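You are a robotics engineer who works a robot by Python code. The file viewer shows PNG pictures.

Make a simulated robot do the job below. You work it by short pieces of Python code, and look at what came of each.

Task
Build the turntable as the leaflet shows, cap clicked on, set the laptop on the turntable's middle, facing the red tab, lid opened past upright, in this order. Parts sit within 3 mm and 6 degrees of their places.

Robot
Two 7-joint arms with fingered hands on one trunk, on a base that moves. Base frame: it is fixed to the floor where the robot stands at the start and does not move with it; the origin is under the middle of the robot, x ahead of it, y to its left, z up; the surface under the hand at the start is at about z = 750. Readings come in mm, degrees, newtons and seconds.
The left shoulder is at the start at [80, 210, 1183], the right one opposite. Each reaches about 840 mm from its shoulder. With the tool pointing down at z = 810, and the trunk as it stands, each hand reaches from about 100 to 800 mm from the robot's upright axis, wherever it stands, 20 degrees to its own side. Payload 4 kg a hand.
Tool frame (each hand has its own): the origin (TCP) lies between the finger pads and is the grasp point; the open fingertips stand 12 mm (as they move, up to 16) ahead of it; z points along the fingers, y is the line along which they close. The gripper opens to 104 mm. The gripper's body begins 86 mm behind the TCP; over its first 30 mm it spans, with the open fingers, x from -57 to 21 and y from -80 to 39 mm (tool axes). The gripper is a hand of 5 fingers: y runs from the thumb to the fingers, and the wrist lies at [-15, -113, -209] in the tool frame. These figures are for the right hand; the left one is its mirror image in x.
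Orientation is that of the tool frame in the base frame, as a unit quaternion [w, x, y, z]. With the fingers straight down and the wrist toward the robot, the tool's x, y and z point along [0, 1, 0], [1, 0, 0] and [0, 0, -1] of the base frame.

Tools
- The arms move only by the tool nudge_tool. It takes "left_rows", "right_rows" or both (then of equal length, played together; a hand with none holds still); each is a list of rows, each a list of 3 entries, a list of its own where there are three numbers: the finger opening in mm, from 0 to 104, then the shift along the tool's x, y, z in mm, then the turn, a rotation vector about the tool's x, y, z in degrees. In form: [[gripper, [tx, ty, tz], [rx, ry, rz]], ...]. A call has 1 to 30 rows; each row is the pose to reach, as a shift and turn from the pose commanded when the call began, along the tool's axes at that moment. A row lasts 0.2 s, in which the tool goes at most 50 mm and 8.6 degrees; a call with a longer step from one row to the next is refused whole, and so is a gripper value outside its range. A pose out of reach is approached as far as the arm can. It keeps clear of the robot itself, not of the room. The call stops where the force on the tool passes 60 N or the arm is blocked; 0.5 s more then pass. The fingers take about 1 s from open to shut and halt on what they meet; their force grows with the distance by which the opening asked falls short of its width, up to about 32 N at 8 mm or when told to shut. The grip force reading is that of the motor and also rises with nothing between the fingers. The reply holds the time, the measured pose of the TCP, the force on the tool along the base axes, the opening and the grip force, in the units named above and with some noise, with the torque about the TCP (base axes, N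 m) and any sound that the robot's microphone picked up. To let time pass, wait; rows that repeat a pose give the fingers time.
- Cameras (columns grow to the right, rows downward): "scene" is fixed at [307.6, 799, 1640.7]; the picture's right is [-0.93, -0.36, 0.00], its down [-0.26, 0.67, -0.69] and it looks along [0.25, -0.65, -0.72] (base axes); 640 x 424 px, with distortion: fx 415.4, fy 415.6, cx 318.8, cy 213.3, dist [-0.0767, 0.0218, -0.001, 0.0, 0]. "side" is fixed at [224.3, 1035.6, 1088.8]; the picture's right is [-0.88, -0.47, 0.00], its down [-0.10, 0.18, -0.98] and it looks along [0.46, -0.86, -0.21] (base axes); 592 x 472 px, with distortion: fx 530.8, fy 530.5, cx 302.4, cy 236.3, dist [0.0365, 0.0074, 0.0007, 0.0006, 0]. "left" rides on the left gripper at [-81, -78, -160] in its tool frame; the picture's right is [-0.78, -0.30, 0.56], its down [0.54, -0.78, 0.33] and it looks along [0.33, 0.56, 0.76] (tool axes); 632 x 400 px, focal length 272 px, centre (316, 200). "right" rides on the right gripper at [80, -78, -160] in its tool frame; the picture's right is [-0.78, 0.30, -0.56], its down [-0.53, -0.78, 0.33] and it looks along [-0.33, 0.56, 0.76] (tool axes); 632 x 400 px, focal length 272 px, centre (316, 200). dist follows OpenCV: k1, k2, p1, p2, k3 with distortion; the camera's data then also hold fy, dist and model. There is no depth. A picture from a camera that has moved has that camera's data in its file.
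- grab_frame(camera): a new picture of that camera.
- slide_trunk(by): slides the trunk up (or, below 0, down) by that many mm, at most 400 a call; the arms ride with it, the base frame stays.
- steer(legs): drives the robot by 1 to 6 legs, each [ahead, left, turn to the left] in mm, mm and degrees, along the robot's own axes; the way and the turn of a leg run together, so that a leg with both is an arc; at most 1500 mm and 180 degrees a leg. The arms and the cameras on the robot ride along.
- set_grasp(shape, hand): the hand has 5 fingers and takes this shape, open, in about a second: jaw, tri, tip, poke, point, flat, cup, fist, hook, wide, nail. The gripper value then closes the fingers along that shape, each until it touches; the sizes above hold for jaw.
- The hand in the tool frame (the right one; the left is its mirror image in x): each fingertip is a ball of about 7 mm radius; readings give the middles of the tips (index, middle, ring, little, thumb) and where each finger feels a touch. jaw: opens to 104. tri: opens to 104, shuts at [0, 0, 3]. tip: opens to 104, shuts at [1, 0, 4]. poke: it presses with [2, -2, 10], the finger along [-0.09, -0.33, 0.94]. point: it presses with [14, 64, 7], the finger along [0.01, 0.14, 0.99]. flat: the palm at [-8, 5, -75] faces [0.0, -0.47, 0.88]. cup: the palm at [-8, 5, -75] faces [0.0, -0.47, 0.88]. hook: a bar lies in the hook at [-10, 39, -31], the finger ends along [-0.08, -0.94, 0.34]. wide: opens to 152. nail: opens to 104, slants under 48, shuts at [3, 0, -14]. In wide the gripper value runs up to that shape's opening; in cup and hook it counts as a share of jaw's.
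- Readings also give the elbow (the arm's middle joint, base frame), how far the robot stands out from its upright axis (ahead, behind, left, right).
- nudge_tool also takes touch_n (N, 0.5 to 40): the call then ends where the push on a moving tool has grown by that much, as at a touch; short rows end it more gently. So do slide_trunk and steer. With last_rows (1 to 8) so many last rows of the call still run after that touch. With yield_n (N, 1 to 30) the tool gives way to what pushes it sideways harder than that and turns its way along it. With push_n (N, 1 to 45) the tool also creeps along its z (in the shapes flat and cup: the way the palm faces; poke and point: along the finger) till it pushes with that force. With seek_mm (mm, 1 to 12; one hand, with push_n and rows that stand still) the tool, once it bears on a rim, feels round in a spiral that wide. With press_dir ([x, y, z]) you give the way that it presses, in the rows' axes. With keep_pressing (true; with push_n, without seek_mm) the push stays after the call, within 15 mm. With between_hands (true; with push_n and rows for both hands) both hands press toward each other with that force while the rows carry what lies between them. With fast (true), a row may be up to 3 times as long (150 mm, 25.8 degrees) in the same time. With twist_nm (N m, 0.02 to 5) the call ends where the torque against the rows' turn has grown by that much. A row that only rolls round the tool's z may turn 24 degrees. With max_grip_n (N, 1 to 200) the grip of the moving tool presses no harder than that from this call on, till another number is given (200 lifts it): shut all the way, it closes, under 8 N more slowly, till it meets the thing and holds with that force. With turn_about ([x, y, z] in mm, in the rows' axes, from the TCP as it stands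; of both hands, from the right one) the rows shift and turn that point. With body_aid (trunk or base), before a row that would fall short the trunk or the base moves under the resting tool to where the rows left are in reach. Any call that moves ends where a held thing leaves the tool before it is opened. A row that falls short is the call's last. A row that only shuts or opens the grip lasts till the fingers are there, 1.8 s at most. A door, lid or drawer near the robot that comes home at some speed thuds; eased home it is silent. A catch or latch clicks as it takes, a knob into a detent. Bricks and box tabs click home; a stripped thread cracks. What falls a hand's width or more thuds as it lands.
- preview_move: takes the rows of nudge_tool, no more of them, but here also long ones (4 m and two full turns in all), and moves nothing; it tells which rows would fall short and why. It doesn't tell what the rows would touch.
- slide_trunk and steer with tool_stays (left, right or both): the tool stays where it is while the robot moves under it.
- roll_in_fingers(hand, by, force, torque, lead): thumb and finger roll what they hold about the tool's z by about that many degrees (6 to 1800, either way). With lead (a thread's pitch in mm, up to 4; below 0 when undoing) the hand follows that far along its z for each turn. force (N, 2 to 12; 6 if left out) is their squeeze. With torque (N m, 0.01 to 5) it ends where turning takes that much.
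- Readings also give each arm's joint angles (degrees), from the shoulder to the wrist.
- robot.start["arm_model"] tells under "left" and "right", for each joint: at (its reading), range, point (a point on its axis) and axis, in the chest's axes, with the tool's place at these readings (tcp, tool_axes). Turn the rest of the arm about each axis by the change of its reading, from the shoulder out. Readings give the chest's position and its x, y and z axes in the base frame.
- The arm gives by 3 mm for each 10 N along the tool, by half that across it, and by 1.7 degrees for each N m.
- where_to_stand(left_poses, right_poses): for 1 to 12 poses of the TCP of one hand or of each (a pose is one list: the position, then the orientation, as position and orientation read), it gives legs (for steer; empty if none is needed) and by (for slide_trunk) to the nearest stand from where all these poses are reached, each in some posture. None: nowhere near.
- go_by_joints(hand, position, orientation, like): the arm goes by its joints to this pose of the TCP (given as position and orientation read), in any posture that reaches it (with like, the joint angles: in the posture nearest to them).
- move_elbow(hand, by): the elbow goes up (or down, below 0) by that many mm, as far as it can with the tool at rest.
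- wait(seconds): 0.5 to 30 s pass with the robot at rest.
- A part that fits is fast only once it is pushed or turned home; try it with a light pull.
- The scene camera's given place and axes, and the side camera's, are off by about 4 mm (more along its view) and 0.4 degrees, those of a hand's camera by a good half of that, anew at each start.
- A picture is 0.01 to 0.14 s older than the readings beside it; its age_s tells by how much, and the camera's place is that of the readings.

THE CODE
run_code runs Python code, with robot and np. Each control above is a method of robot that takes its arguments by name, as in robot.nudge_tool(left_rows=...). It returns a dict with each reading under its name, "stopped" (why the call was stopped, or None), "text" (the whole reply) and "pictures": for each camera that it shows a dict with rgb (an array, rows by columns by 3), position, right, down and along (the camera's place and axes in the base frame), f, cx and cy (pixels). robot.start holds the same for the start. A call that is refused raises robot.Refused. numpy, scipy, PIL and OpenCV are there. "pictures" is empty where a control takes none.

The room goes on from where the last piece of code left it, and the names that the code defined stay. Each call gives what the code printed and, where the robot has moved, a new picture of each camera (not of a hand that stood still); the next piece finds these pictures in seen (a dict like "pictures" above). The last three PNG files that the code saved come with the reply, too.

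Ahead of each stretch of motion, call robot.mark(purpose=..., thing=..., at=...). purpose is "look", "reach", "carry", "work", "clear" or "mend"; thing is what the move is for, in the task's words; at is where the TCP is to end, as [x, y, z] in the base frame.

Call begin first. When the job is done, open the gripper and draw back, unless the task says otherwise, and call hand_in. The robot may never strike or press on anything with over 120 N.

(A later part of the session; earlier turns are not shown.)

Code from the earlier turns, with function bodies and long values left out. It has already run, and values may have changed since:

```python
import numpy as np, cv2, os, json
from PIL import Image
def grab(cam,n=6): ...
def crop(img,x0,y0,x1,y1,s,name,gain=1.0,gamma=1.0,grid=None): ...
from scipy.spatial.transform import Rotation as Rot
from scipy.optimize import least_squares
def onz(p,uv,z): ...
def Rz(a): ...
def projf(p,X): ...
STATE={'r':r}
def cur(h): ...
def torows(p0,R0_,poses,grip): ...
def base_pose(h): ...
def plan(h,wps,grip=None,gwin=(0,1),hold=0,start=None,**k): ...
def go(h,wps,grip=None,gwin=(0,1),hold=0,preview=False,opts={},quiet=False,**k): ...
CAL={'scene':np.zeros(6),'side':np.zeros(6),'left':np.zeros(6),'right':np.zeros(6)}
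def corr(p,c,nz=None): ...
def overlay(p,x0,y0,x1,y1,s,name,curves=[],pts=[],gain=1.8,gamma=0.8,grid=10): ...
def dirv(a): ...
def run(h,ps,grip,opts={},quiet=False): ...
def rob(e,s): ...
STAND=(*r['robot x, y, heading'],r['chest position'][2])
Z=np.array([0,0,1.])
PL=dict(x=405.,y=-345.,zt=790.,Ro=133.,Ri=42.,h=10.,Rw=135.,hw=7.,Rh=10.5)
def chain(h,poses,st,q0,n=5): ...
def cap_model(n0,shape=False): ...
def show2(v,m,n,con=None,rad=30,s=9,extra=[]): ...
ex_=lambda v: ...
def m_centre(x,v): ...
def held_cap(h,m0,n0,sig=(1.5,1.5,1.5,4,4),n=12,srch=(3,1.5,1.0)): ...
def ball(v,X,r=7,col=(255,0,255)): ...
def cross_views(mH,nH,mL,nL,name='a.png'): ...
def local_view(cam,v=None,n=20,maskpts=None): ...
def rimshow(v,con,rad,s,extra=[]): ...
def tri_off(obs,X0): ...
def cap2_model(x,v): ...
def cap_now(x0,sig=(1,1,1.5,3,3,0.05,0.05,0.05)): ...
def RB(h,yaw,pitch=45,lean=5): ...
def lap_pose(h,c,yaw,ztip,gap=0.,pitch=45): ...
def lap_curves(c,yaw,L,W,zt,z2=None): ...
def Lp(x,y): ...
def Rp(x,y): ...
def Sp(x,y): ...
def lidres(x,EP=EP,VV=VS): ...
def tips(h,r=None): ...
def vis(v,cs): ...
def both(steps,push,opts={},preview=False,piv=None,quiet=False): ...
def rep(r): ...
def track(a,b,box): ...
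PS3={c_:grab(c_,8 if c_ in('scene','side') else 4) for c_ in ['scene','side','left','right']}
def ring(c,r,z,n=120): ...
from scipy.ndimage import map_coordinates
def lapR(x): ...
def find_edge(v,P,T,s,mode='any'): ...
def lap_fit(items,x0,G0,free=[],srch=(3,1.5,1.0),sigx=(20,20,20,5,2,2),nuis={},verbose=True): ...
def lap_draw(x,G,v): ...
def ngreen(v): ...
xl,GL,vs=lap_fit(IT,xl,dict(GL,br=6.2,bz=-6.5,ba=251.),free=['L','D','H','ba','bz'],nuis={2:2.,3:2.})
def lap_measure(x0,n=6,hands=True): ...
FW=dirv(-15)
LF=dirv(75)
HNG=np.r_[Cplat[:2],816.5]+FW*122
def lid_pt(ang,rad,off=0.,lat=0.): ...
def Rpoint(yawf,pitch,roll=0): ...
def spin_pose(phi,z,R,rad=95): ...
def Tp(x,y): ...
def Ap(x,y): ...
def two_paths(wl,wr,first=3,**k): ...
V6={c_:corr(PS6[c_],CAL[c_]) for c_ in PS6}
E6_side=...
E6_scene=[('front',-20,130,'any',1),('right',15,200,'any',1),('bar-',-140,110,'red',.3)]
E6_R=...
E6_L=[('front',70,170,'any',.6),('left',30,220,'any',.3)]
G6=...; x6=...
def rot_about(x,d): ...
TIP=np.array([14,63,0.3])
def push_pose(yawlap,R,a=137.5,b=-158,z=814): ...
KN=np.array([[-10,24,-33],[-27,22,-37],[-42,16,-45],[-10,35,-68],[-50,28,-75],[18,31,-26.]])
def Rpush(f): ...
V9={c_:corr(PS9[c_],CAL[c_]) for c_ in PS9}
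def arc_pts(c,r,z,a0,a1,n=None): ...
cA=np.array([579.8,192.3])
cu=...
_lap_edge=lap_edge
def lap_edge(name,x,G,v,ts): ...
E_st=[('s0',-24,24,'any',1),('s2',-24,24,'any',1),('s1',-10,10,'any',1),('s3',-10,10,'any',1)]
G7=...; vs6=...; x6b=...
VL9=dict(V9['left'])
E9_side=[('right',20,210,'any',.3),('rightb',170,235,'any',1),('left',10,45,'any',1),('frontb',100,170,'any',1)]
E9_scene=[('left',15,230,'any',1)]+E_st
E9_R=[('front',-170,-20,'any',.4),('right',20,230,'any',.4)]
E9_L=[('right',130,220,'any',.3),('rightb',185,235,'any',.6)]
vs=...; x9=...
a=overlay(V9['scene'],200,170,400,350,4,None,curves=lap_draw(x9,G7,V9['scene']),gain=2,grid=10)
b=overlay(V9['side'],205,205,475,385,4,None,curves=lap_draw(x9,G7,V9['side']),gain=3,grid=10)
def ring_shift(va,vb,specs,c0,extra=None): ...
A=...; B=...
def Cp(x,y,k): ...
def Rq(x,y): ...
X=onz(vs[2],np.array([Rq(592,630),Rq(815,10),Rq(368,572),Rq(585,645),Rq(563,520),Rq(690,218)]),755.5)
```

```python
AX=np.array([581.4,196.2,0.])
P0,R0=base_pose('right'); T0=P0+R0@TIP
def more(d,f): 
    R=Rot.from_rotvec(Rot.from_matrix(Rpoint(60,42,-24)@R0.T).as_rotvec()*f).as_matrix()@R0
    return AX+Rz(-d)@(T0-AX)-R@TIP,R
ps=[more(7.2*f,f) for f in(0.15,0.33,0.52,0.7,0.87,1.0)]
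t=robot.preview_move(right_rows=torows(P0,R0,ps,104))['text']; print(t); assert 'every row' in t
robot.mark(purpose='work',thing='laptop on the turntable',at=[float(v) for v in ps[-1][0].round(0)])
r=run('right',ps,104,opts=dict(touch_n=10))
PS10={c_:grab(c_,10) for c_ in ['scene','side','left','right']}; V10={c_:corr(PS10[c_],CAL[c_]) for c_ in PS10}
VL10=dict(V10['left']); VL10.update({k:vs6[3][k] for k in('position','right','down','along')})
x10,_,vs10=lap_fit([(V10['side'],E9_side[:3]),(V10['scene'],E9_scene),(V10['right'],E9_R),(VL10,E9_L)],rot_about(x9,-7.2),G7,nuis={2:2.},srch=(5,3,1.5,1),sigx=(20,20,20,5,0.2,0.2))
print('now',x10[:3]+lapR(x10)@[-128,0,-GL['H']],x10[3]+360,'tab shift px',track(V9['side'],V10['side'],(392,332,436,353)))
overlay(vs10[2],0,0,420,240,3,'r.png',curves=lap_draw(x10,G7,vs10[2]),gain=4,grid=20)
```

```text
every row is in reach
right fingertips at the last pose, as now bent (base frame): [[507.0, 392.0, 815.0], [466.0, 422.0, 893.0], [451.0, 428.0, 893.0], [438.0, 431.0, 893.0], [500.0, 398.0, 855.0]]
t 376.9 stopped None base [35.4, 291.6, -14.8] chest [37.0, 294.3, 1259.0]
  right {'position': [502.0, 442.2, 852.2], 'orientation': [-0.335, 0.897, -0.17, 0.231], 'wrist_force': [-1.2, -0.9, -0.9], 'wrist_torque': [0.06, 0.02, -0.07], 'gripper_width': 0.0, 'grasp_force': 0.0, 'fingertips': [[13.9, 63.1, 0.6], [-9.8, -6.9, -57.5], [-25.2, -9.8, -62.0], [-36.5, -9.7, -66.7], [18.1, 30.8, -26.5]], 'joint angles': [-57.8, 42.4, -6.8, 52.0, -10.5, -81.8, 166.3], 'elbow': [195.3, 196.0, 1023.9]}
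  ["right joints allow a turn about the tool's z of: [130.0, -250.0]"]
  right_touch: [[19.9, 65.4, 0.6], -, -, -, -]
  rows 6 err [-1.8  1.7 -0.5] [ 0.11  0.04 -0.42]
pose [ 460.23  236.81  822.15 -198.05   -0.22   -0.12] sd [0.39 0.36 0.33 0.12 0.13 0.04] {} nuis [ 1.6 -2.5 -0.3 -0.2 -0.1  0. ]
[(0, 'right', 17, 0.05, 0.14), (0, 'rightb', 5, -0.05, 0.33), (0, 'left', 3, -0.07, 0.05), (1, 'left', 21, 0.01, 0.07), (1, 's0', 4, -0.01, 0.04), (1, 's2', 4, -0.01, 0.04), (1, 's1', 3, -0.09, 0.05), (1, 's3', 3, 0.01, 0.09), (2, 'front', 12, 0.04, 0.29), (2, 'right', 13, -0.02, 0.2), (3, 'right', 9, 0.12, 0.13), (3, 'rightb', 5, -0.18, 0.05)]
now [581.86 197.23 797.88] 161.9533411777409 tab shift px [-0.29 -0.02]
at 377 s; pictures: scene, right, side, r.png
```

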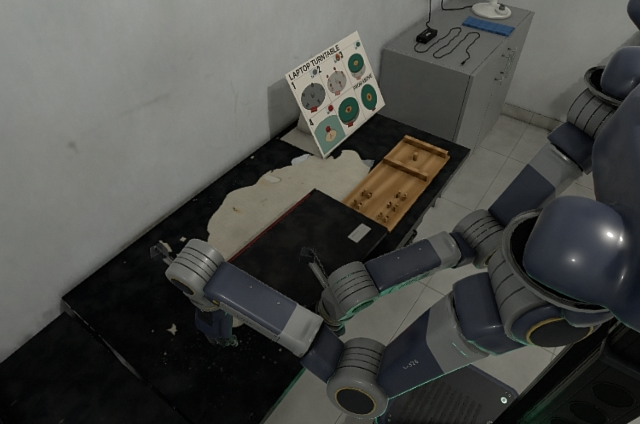

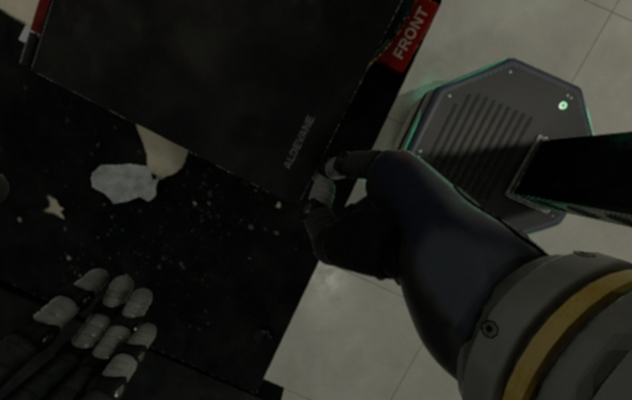

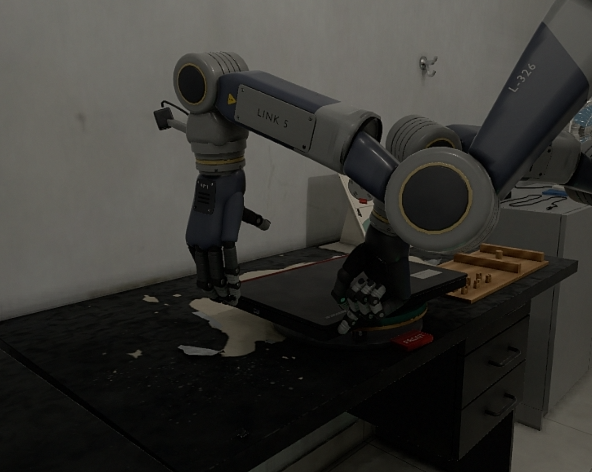

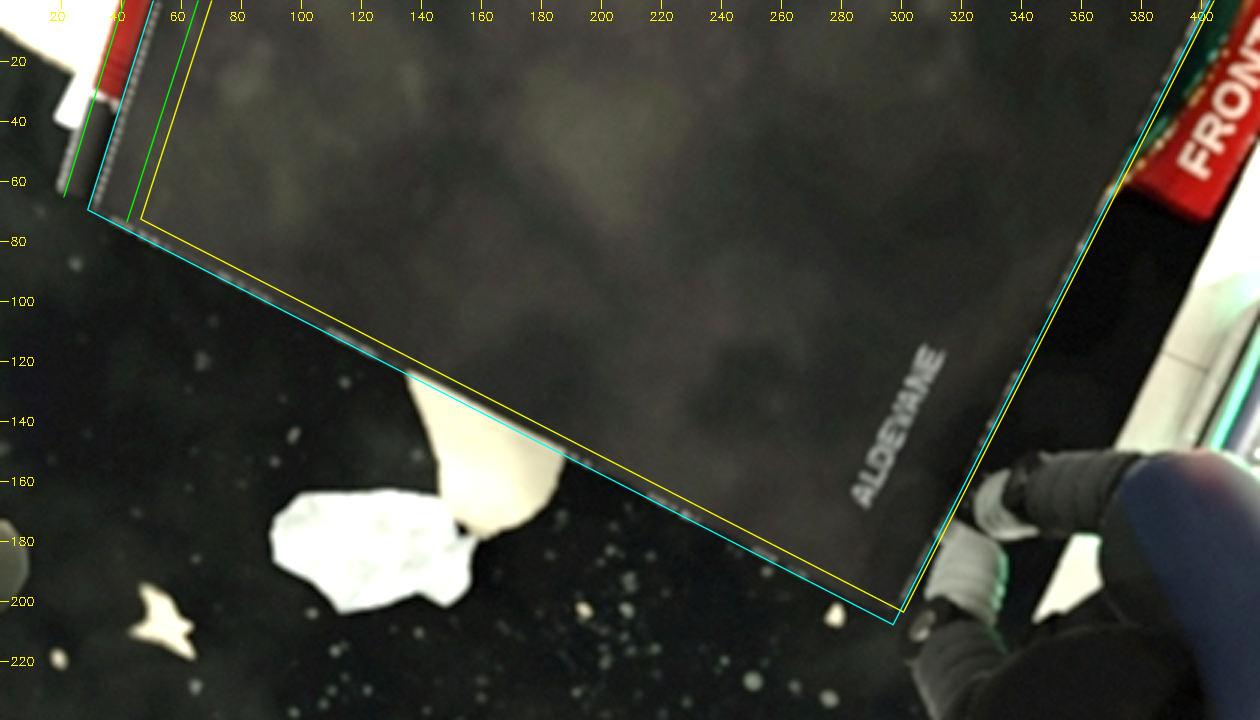

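```python
def set_lap(x):
    global FW,LF,FE,HNG,XL
    XL=np.array(x); FW=-dirv(x[3]); LF=np.cross(Z,FW); FE=np.r_[x[0],x[1],0.]; HNG=FE+FW*250+Z*816
set_lap(x10)
def front_pose(d,lat,z,R): return FE-FW*d+LF*lat+Z*z-R@TIP,R
RL=Rpoint(45,25,-25)
P0,R0=base_pose('right'); T0=P0+R0@TIP
W=[(P0-FW*18-LF*6,R0),front_pose(42,-15,818,RL)]
chain('right',[cur('right')]+W,STAND,np.array(STATE['r']['right_joint angles']))
rows,ps,_=plan('right',W,step=32)
print([np.round([(P_+R_@TIP-FE)@-FW,(P_+R_@TIP-FE)@LF,(P_+R_@TIP)[2]]).tolist() for P_,R_ in ps], 'knuckles z',(W[-1][0]+KN@RL.T)[:,2].round(0))
t=robot.preview_move(right_rows=rows)['text']; print(t); assert 'every row' in t
robot.mark(purpose='reach',thing='laptop lid',at=[float(v) for v in W[-1][0].round(0)])
r=go('right',W,step=32)
PS11={c_:grab(c_,20) for c_ in ['scene','side','right']}; V11={c_:corr(PS11[c_],CAL[c_]) for c_ in PS11}
crop(V11['side']['rgb'],320,262,475,360,8,'b.png',gain=6,gamma=0.8,grid=10)
crop(V11['scene']['rgb'],290,215,400,335,9,'a.png',gain=5,gamma=0.8,grid=10)
crop(V11['right']['rgb'],100,0,500,400,3,'r.png',gain=5,gamma=0.8,grid=20)
```

```text
right [-72.  45.  26.  50. -31. -78. 157.] e 0.0 marg 15.0 elbow [ 156.  243. 1034.] wrist [ 396.  421. 1065.]
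   right [-87.  50.  56.  55. -50. -72. 148.] e 0.0 marg 20.0 elbow [ 110.  285. 1055.] wrist [ 379.  419. 1065.]
   right [-70.   1.  11. 101. -22. -76. 172.] e 19.8 marg 0.0 elbow [ 45.  60. 958.] wrist [ 255.  259. 1040.]
[[22.0, 153.0, 814.0], [38.0, 143.0, 813.0], [51.0, 123.0, 813.0], [58.0, 93.0, 813.0], [58.0, 56.0, 815.0], [51.0, 17.0, 816.0], [42.0, -15.0, 818.0]] knuckles z [855. 852. 854. 861. 854. 857.]
right hand would fall short: row 7 (row 7: joint 1, 7 at its end (1 is at the shoulder); short by 36.0 mm and 3.0 degrees; another posture of the arm reaches the last pose; with body_aid the robot looks for a place from which the rows are in reach)
right fingertips at the last pose, as now bent (base frame): [[416.0, 238.0, 818.0], [364.0, 267.0, 891.0], [351.0, 277.0, 889.0], [340.0, 283.0, 887.0], [401.0, 240.0, 857.0]]
Traceback (most recent call last):
  File "code211", line 12, in <module>
    t=robot.preview_move(right_rows=rows)['text']; print(t); assert 'every row' in t
                                                                    ^^^^^^^^^^^^^^^^
AssertionError
at 377 s; pictures: scene, side
```

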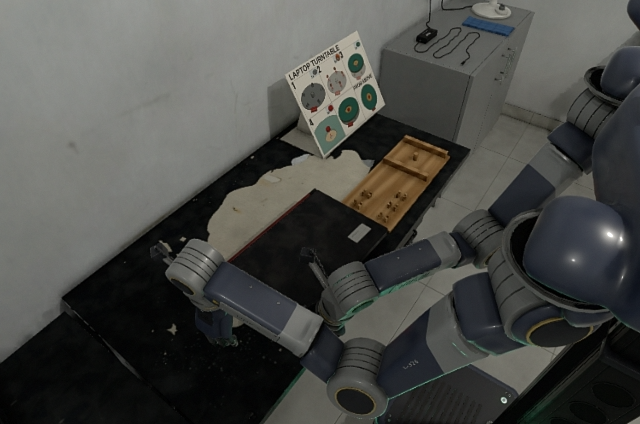

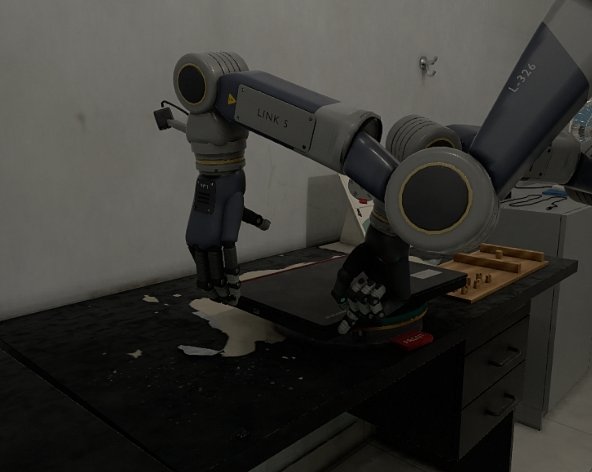

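```python
for yp in((52,28,-25),(56,28,-25),(60,30,-20)):
    RL=Rpoint(*yp); W=[(P0-FW*18-LF*6,R0),front_pose(38,-15,818,RL)]
    rows,ps,_=plan('right',W,step=32); t=robot.preview_move(right_rows=rows)['text']; print(yp,t[:200])
    if 'every row' in t: break
assert 'every row' in t
robot.mark(purpose='reach',thing='laptop lid',at=[float(v) for v in W[-1][0].round(0)])
r=go('right',W,step=32)
PS11={c_:grab(c_,20) for c_ in ['scene','side','right']}; V11={c_:corr(PS11[c_],CAL[c_]) for c_ in PS11}
crop(V11['side']['rgb'],320,262,475,360,8,'b.png',gain=6,gamma=0.8,grid=10)
crop(V11['scene']['rgb'],290,215,400,335,9,'a.png',gain=5,gamma=0.8,grid=10)
crop(V11['right']['rgb'],100,0,500,400,3,'r.png',gain=5,gamma=0.8,grid=20)
```

```text
(52, 28, -25) every row is in reach
right fingertips at the last pose, as now bent (base frame): [[419.0, 236.0, 818.0], [367.0, 262.0, 892.0], [354.0, 270.0, 891.0], [342.0, 274.0, 889.0], [406.0, 239.0, 857.0]]
t 379.1 stopped None base [35.4, 291.6, -14.8] chest [36.3, 294.8, 1257.9]
  right {'position': [419.9, 285.2, 865.4], 'orientation': [-0.399, 0.832, -0.21, 0.324], 'wrist_force': [0.1, 0.6, -0.7], 'wrist_torque': [-0.02, -0.01, 0.03], 'gripper_width': 0.0, 'grasp_force': 0.0, 'fingertips': [[13.9, 63.1, 0.6], [-9.8, -6.9, -57.5], [-25.2, -9.8, -62.0], [-36.5, -9.7, -66.7], [18.1, 30.8, -26.5]], 'joint angles': [-54.2, 1.8, -1.0, 102.2, -16.8, -77.7, 166.6], 'elbow': [48.9, 63.5, 955.4]}
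  ["right joints allow a turn about the tool's z of: [20.0, -160.0]"]
  rows 7 err [5.1 5.2 2.1] [-0.03  0.17 -0.28]
at 379 s; pictures: scene, right, side, b.png, a.png, r.png
```

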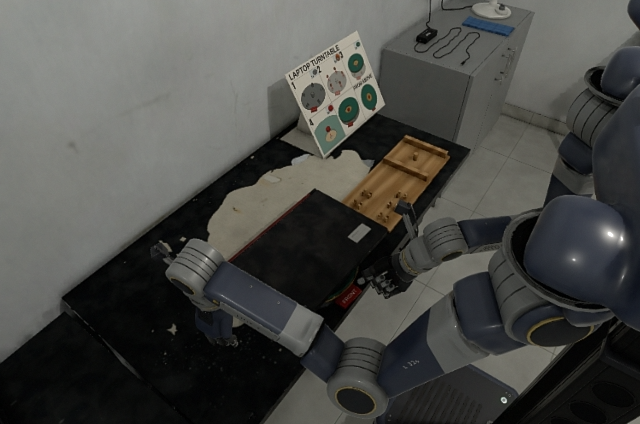

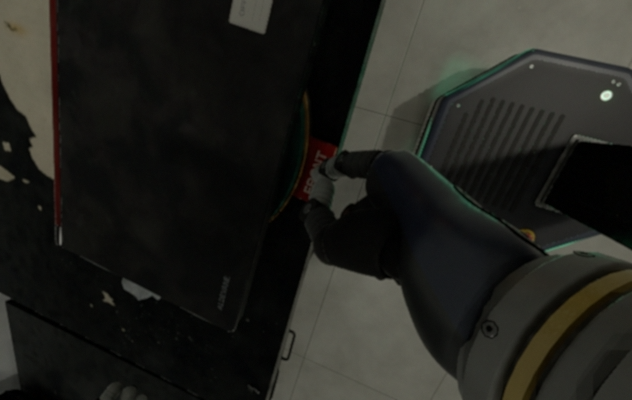

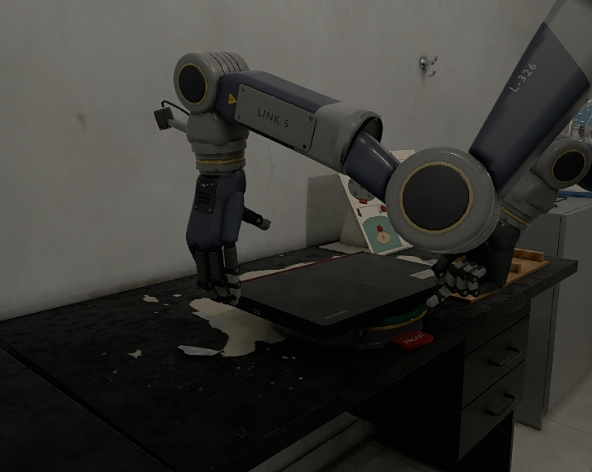

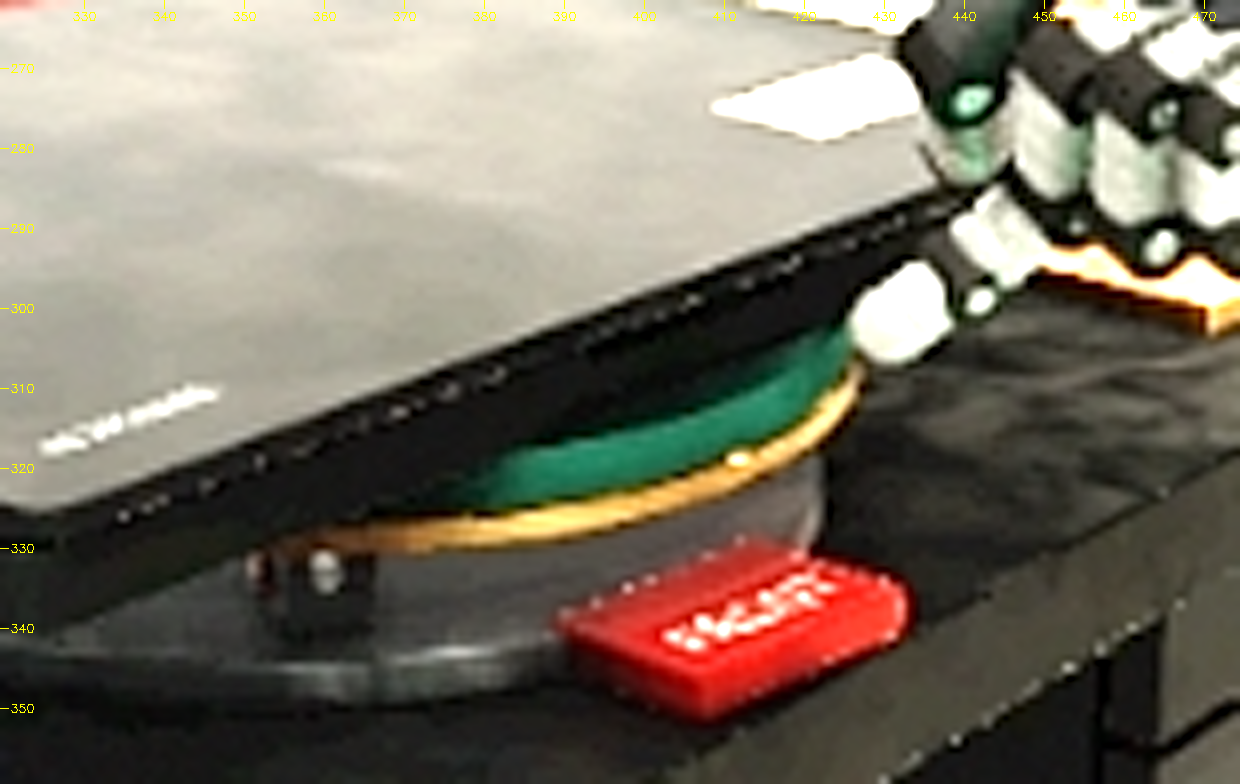

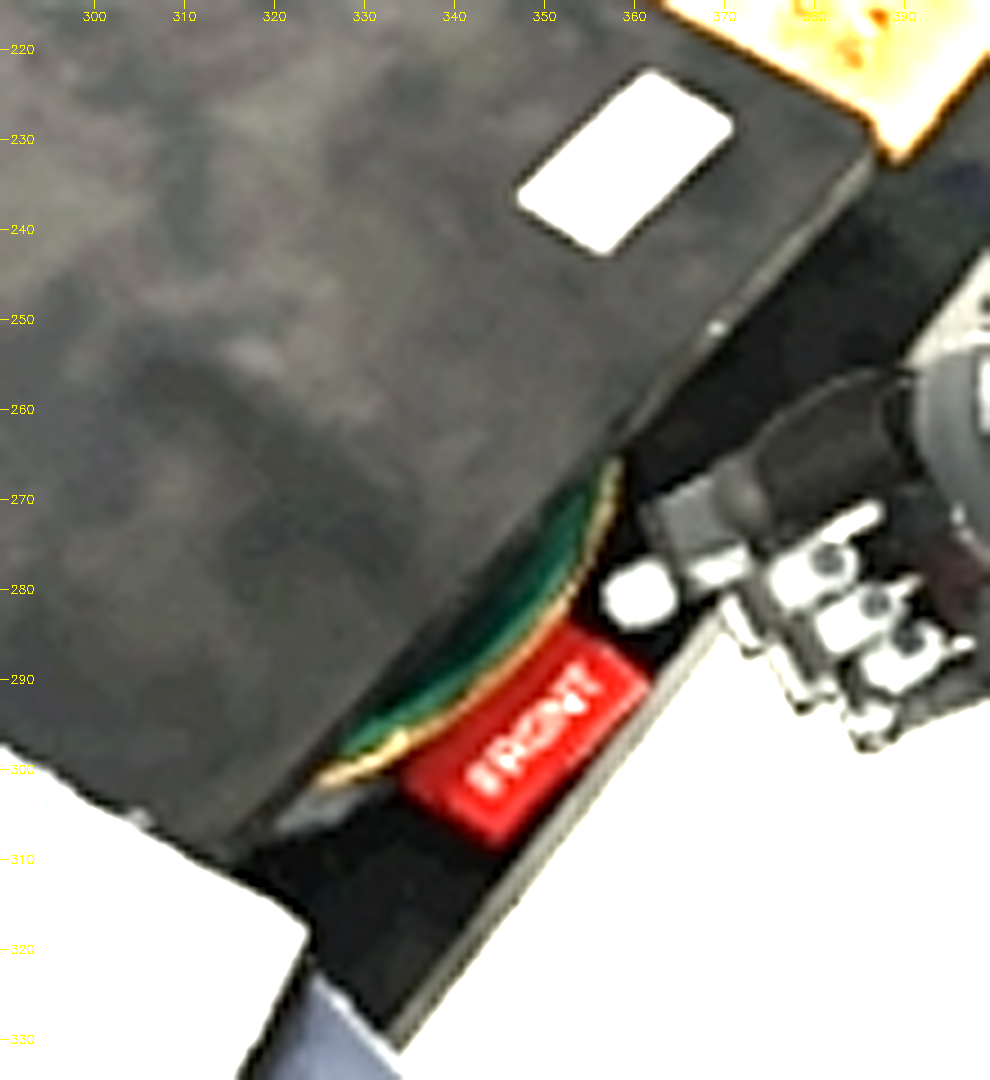

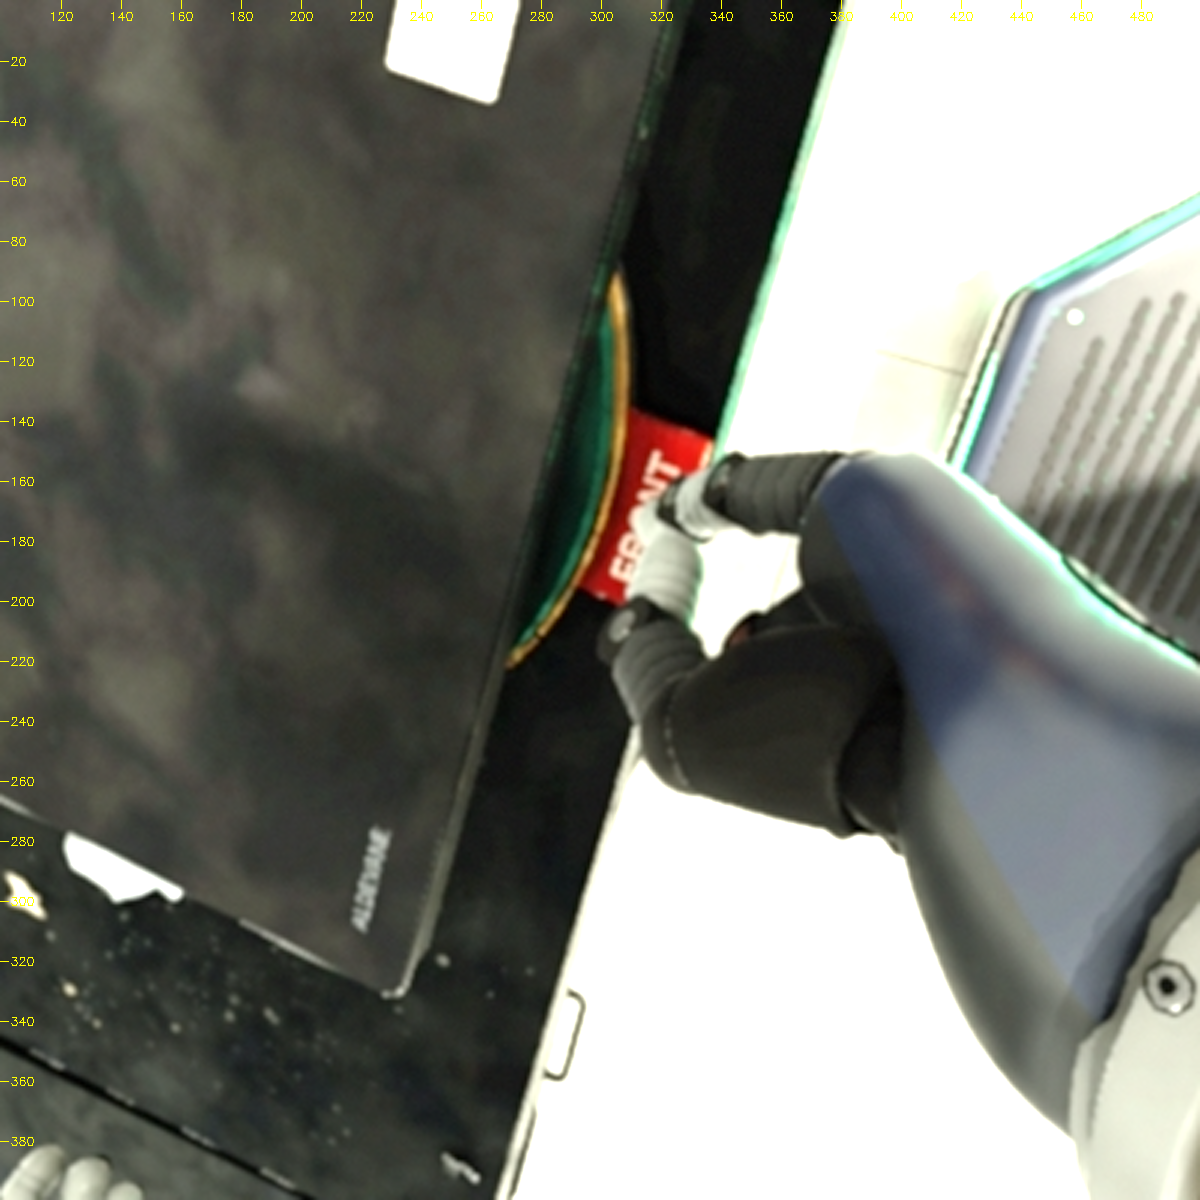

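```python
E11_side=[('right',20,210,'any',.3),('rightb',170,235,'any',1),('front',-170,100,'any',.5)]
E11_R=[('front',-170,170,'any',.3),('right',20,150,'any',.4),('s0',-24,-5,'any',1),('s2',-24,-5,'any',1),('s3',-10,10,'any',1)]
x11,_,vs11=lap_fit([(V11['side'],E11_side),(V11['scene'],E9_scene),(V11['right'],E11_R),(VL10,E9_L)],x10,G7,nuis={2:3.},srch=(5,3,1.5,1),sigx=(20,20,20,5,0.2,0.2))
set_lap(x11); print(x11[:3]+lapR(x11)@[-128,0,-GL['H']],x11[3]+360)
def face_img(v,s=7,gain=14):
    lat=np.arange(85,-85,-1/s); z=np.arange(828,790,-1/s); LA,ZZ=np.meshgrid(lat,z)
    X=FE+LA.reshape(-1,1)*LF+ZZ.reshape(-1,1)*Z; u=projf(v,X)
    I=np.stack([map_coordinates(v['rgb'][...,i],[u[:,1],u[:,0]],order=3,mode='nearest') for i in range(3)],-1).reshape(len(z),len(lat),3)
    I=(255*np.clip(I*gain/255,0,1)).astype(np.uint8).copy()
    for zz in(820,815,810,805,800): y=int((828-zz)*s); cv2.line(I,(0,y),(12,y),(255,255,0),1); cv2.putText(I,str(zz),(14,y+4),0,0.4,(255,255,0),1)
    for l in range(-80,81,20): x=int((85-l)*s); cv2.line(I,(x,0),(x,10),(255,0,0),1); cv2.putText(I,str(l),(x-8,22),0,0.4,(255,0,0),1)
    return I
S_=grab('side',60); S_=corr(S_,CAL['side']); R_=grab('right',40); R_.update({k:vs11[2][k] for k in('position','right','down','along')})
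Image.fromarray(np.vstack([face_img(S_,gain=18),face_img(V11['scene'],gain=9),face_img(R_,gain=12)])).save('f.png')
crop(R_['rgb'],255,85,345,235,8,'r.png',gain=9,gamma=0.9,grid=10)
```

```text
pose [ 460.08  236.26  821.42 -197.93   -0.12   -0.16] sd [0.3  0.33 0.24 0.08 0.08 0.05] {} nuis [-0.4 -0.7 -2.6  0.   0.1 -0.1]
[(0, 'right', 18, 0.01, 0.18), (0, 'rightb', 6, -0.07, 0.33), (0, 'front', 26, -0.0, 0.11), (1, 'left', 21, 0.01, 0.08), (1, 's0', 4, -0.05, 0.05), (1, 's2', 4, 0.05, 0.05), (1, 's1', 3, -0.0, 0.05), (1, 's3', 3, -0.0, 0.05), (2, 'front', 21, -0.0, 0.37), (2, 'right', 11, 0.02, 0.53), (2, 's0', 1, 0.1, 0.0), (2, 's2', 1, -0.08, 0.0), (3, 'right', 9, 0.19, 0.12), (3, 'rightb', 5, -0.1, 0.1)]
[581.83 196.94 797.37] 162.07006204417272
at 379 s; pictures: f.png, r.png
```

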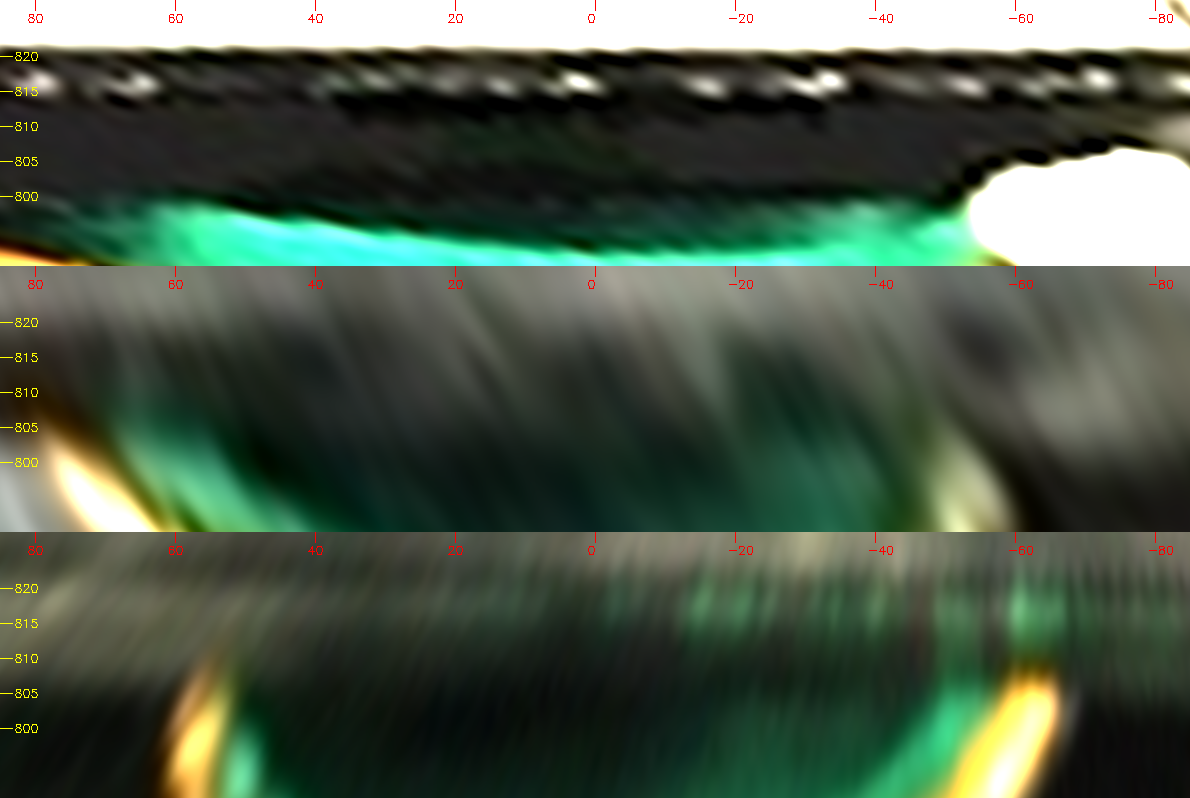

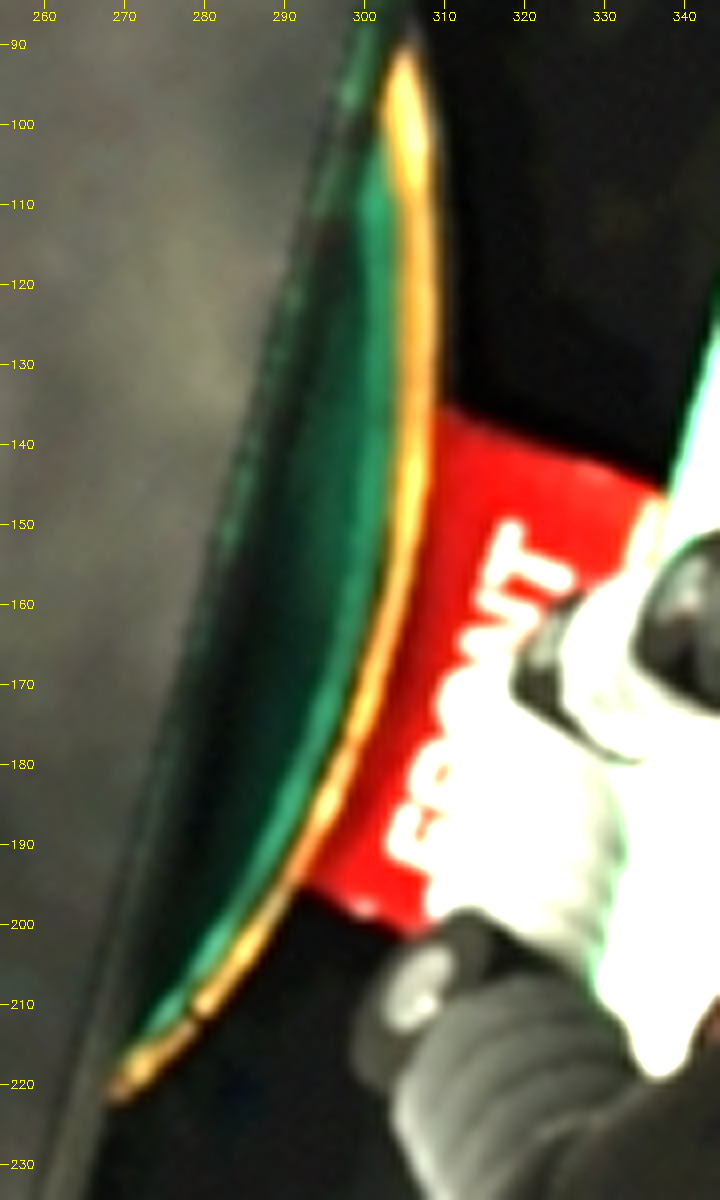

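```python
def fl(d,lat,z): return FE-FW*d+LF*lat+Z*z
box=np.array([fl(0,35,815),fl(0,35,798),fl(0,-35,798),fl(0,-35,815),fl(0,35,815)])
g=S_['rgb'].copy()
a=crop(g,375,288,425,322,20,'_a.png',gain=16,gamma=1.0,grid=5); os.remove('_a.png')
b=overlay(S_,375,288,425,322,20,None,curves=[box],gain=10,gamma=1.0,grid=5)
Image.fromarray(np.vstack([a,b])).save('b.png')
# platter arc in the right and scene views
def plat_fit2(views,c0,specs,s=(2.5,1.2)):
    c=np.array(c0[:2],float)
    for s_ in s:
        M=[]
        for v,sp in zip(views,specs):
            for r_,z_,a0,a1,mode in sp:
                P,T=arc_pts(c,r_,z_,a0,a1); ok,q,nn=find_edge(v,P,T,s_,mode); M.append((v,P[ok]-np.r_[c,0],q[ok],nn[ok]))
        f=lambda x:[((projf(v,P+np.r_[x[:2],0]+np.c_[P[:,:2]/140*x[2],0*P[:,0]])-q)*nn).sum(1) for v,P,q,nn in M]
        sol=least_squares(lambda x:np.r_[rob(np.concatenate(f(x)),0.3)/0.3*0.5,x[2]/0.3],np.r_[c,0]); c=sol.x[:2]
    print('platter',sol.x.round(2),'sd',np.sqrt(np.diag(np.linalg.inv(sol.jac.T@sol.jac))).round(2),[(len(d),round(float(np.median(d)),2),round(float(d.std()),2)) for d in f(sol.x)])
    return c
for nm,v,sp in(('right',R_,[(140.6,782,140,186,'any'),(138.7,786.7,143,182,'green')]),('scene',V11['scene'],[(140.6,782,135,185,'any'),(138.7,786.7,138,182,'green')])):
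    print(nm); c_=plat_fit2([v],AX,[sp]); print(' laptop minus platter (fwd,left)',((FE+FW*128)[:2]-c_)@FW[:2],((FE+FW*128)[:2]-c_)@LF[:2])
overlay(R_,255,85,345,235,8,'r.png',curves=[ring(AX,140.6,782),(ring(AX,138.7,786.7),(255,0,255)),(box,(255,255,0))],gain=5,gamma=0.9,grid=10)
```

```text
right
platter [584.16 199.28   0.26] sd [0.28 0.13 0.28] [(30, 0.11, 0.07), (26, -0.4, 0.35)]
 laptop minus platter (fwd,left) -1.440892192528412 -3.0160912228899877
scene
platter [581.93 198.05  -0.02] sd [0.3  0.24 0.3 ] [(29, 0.08, 0.06), (29, -0.12, 0.26)]
 laptop minus platter (fwd,left) 0.3028542923779714 -1.1502747943262437
at 379 s; pictures: b.png, r.png
```

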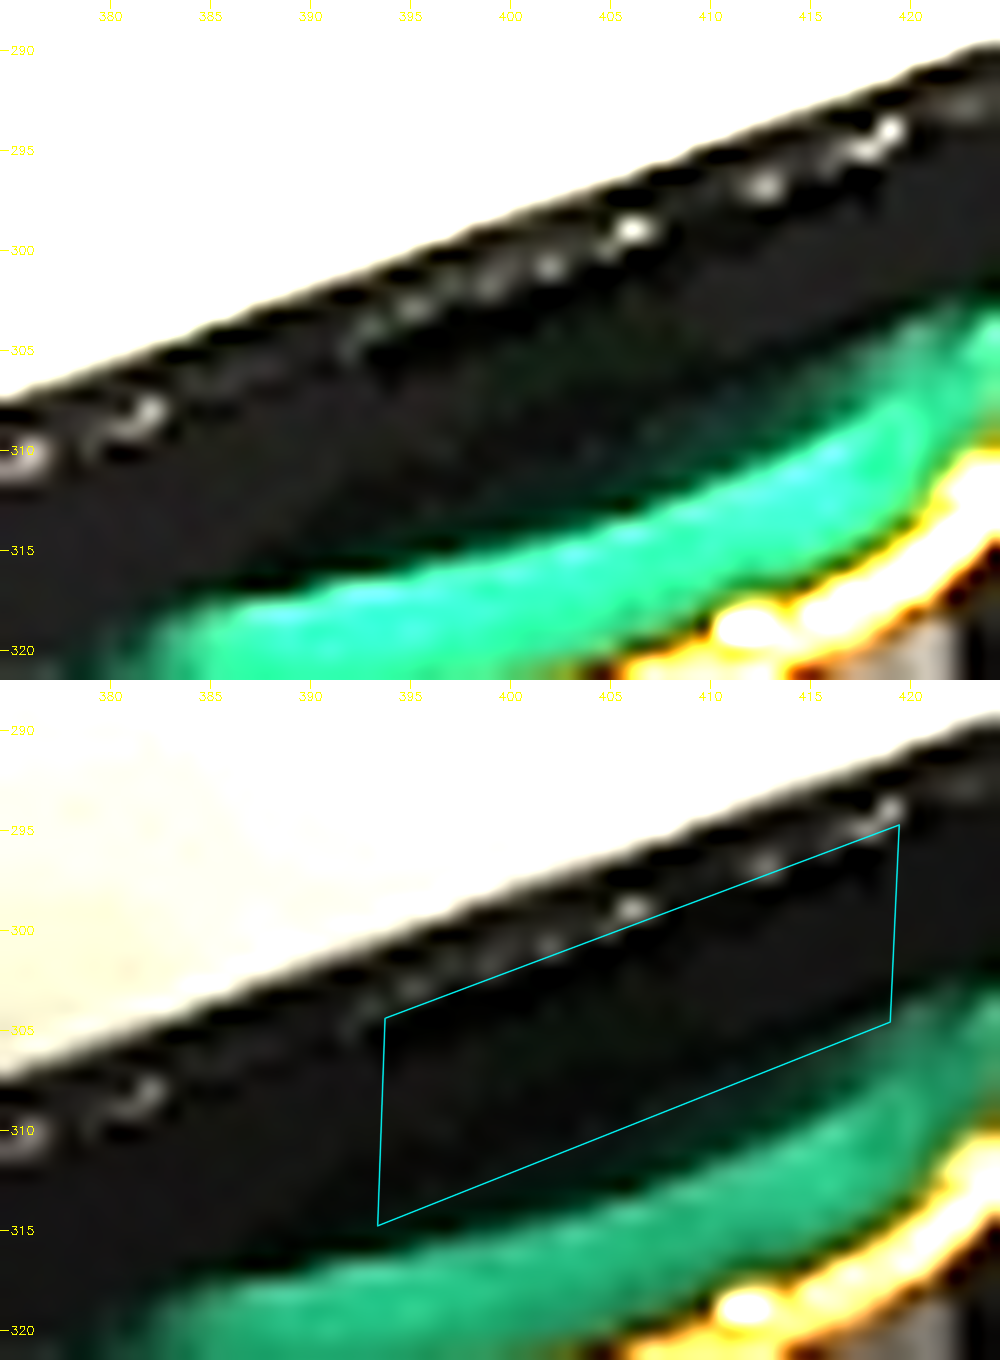

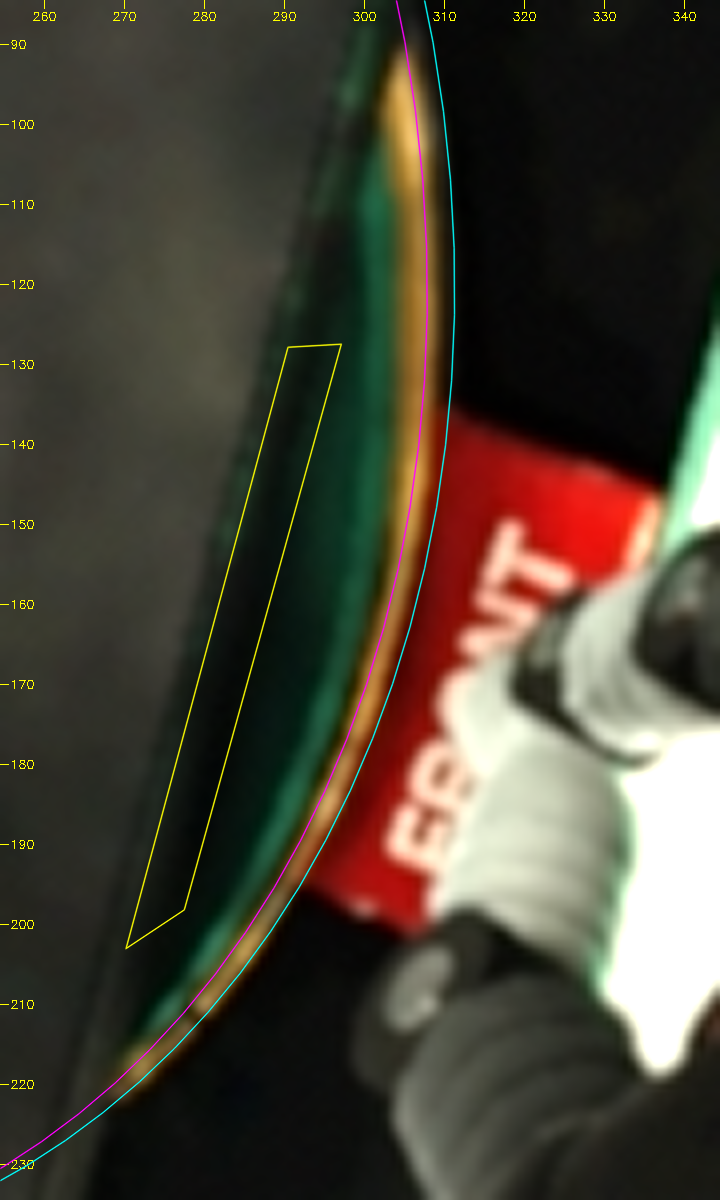

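```python
def ortho_lid(v,x,a0,a1,b0,b1,s=4):
    A,B=np.meshgrid(np.arange(a0,a1,1/s),np.arange(b0,b1,1/s),indexing='ij')
    X=np.c_[A.ravel(),B.ravel(),0*A.ravel()]@lapR(x).T+x[:3]; u=projf(v,X)
    return map_coordinates(v['rgb'].mean(2),[u[:,1],u[:,0]],order=3,mode='nearest').reshape(A.shape).astype(np.float32)
def logo_pos(v,x):
    I=ortho_lid(v,x,-45,-10,-185,-108); I=np.clip(I-np.median(I),0,None); I[I<0.3*I.max()]=0
    pa=I.sum(1); pb=I.sum(0); k=np.nonzero(pb>0.15*pb.max())[0]
    return np.array([-45+(pa*np.arange(len(pa))).sum()/pa.sum()/4,-185+k[0]/4,-185+k[-1]/4])
print('logo before',logo_pos(vs6[0],x6b),logo_pos(vs6[1],x6b) ,logo_pos(corr(PS3['right'],CAL['right']),xl), 'now',logo_pos(V11['side'],x11),logo_pos(vs10[2],x10),logo_pos(R_,x11))
Rv=corr(PS11['right'],CAL['right']); Rv['rgb']=R_['rgb']
E11_R=[('right',95,125,'any',1),('right',160,215,'any',.5),('s0',-28,-12,'any',1),('s2',-28,-18,'any',1),('s3',-10,10,'any',1.5),('front',-175,170,'any',.15),('bar-',-140,60,'red',.3),('bar+',-140,60,'red',.0)]
for init in (0,):
    _,_,vv=lap_fit([(Rv,E11_R)],x11,G7,nuis={0:4.},srch=(7,4,2,1.2),sigx=(.01,.01,.01,.01,.01,.01))
print('logo',logo_pos(vv[0],x11))
cu=lap_draw(x11,G7,vv[0])+[(lap_edge(e,x11,G7,vv[0],np.linspace(-t,t,5))[0],(255,0,0)) for e,t in(('s0',32),('s2',32),('s1',16),('s3',16))]
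overlay(vv[0],30,0,360,345,4,'r.png',curves=cu,gain=4,grid=20)
c_=plat_fit2([vv[0]],AX,[[(140.6,782,140,186,'any'),(138.7,786.7,143,182,'green')]]); print(' laptop minus platter (fwd,left)',((FE+FW*128)[:2]-c_)@FW[:2],((FE+FW*128)[:2]-c_)@LF[:2])
```

```text
logo before [ -19.24 -168.   -122.5 ] [ -21.43 -167.25 -135.  ] [ -20.51 -163.5  -118.75] now [ -20.93 -168.25 -123.  ] [ -22.83 -166.   -121.5 ] [ -22.16 -170.   -126.  ]
pose [ 460.08  236.26  821.42 -197.93   -0.12   -0.16] sd [0.01 0.01 0.01 0.01 0.01 0.01] {} nuis [-0.4 -0.6 -3.4 -0.   0.  -0. ]
[(0, 'right', 3, -0.02, 0.09), (0, 'right', 2, 0.29, 0.75), (0, 's0', 2, 0.03, 0.04), (0, 's2', 2, -0.03, 0.05), (0, 'front', 23, 0.0, 0.49)]
logo [ -21.79 -169.5  -125.75]
platter [584.32 199.55   0.25] sd [0.28 0.13 0.28] [(30, 0.11, 0.07), (26, -0.4, 0.36)]
 laptop minus platter (fwd,left) -1.5103746755806584 -3.3159849046710814
at 379 s; pictures: r.png
```

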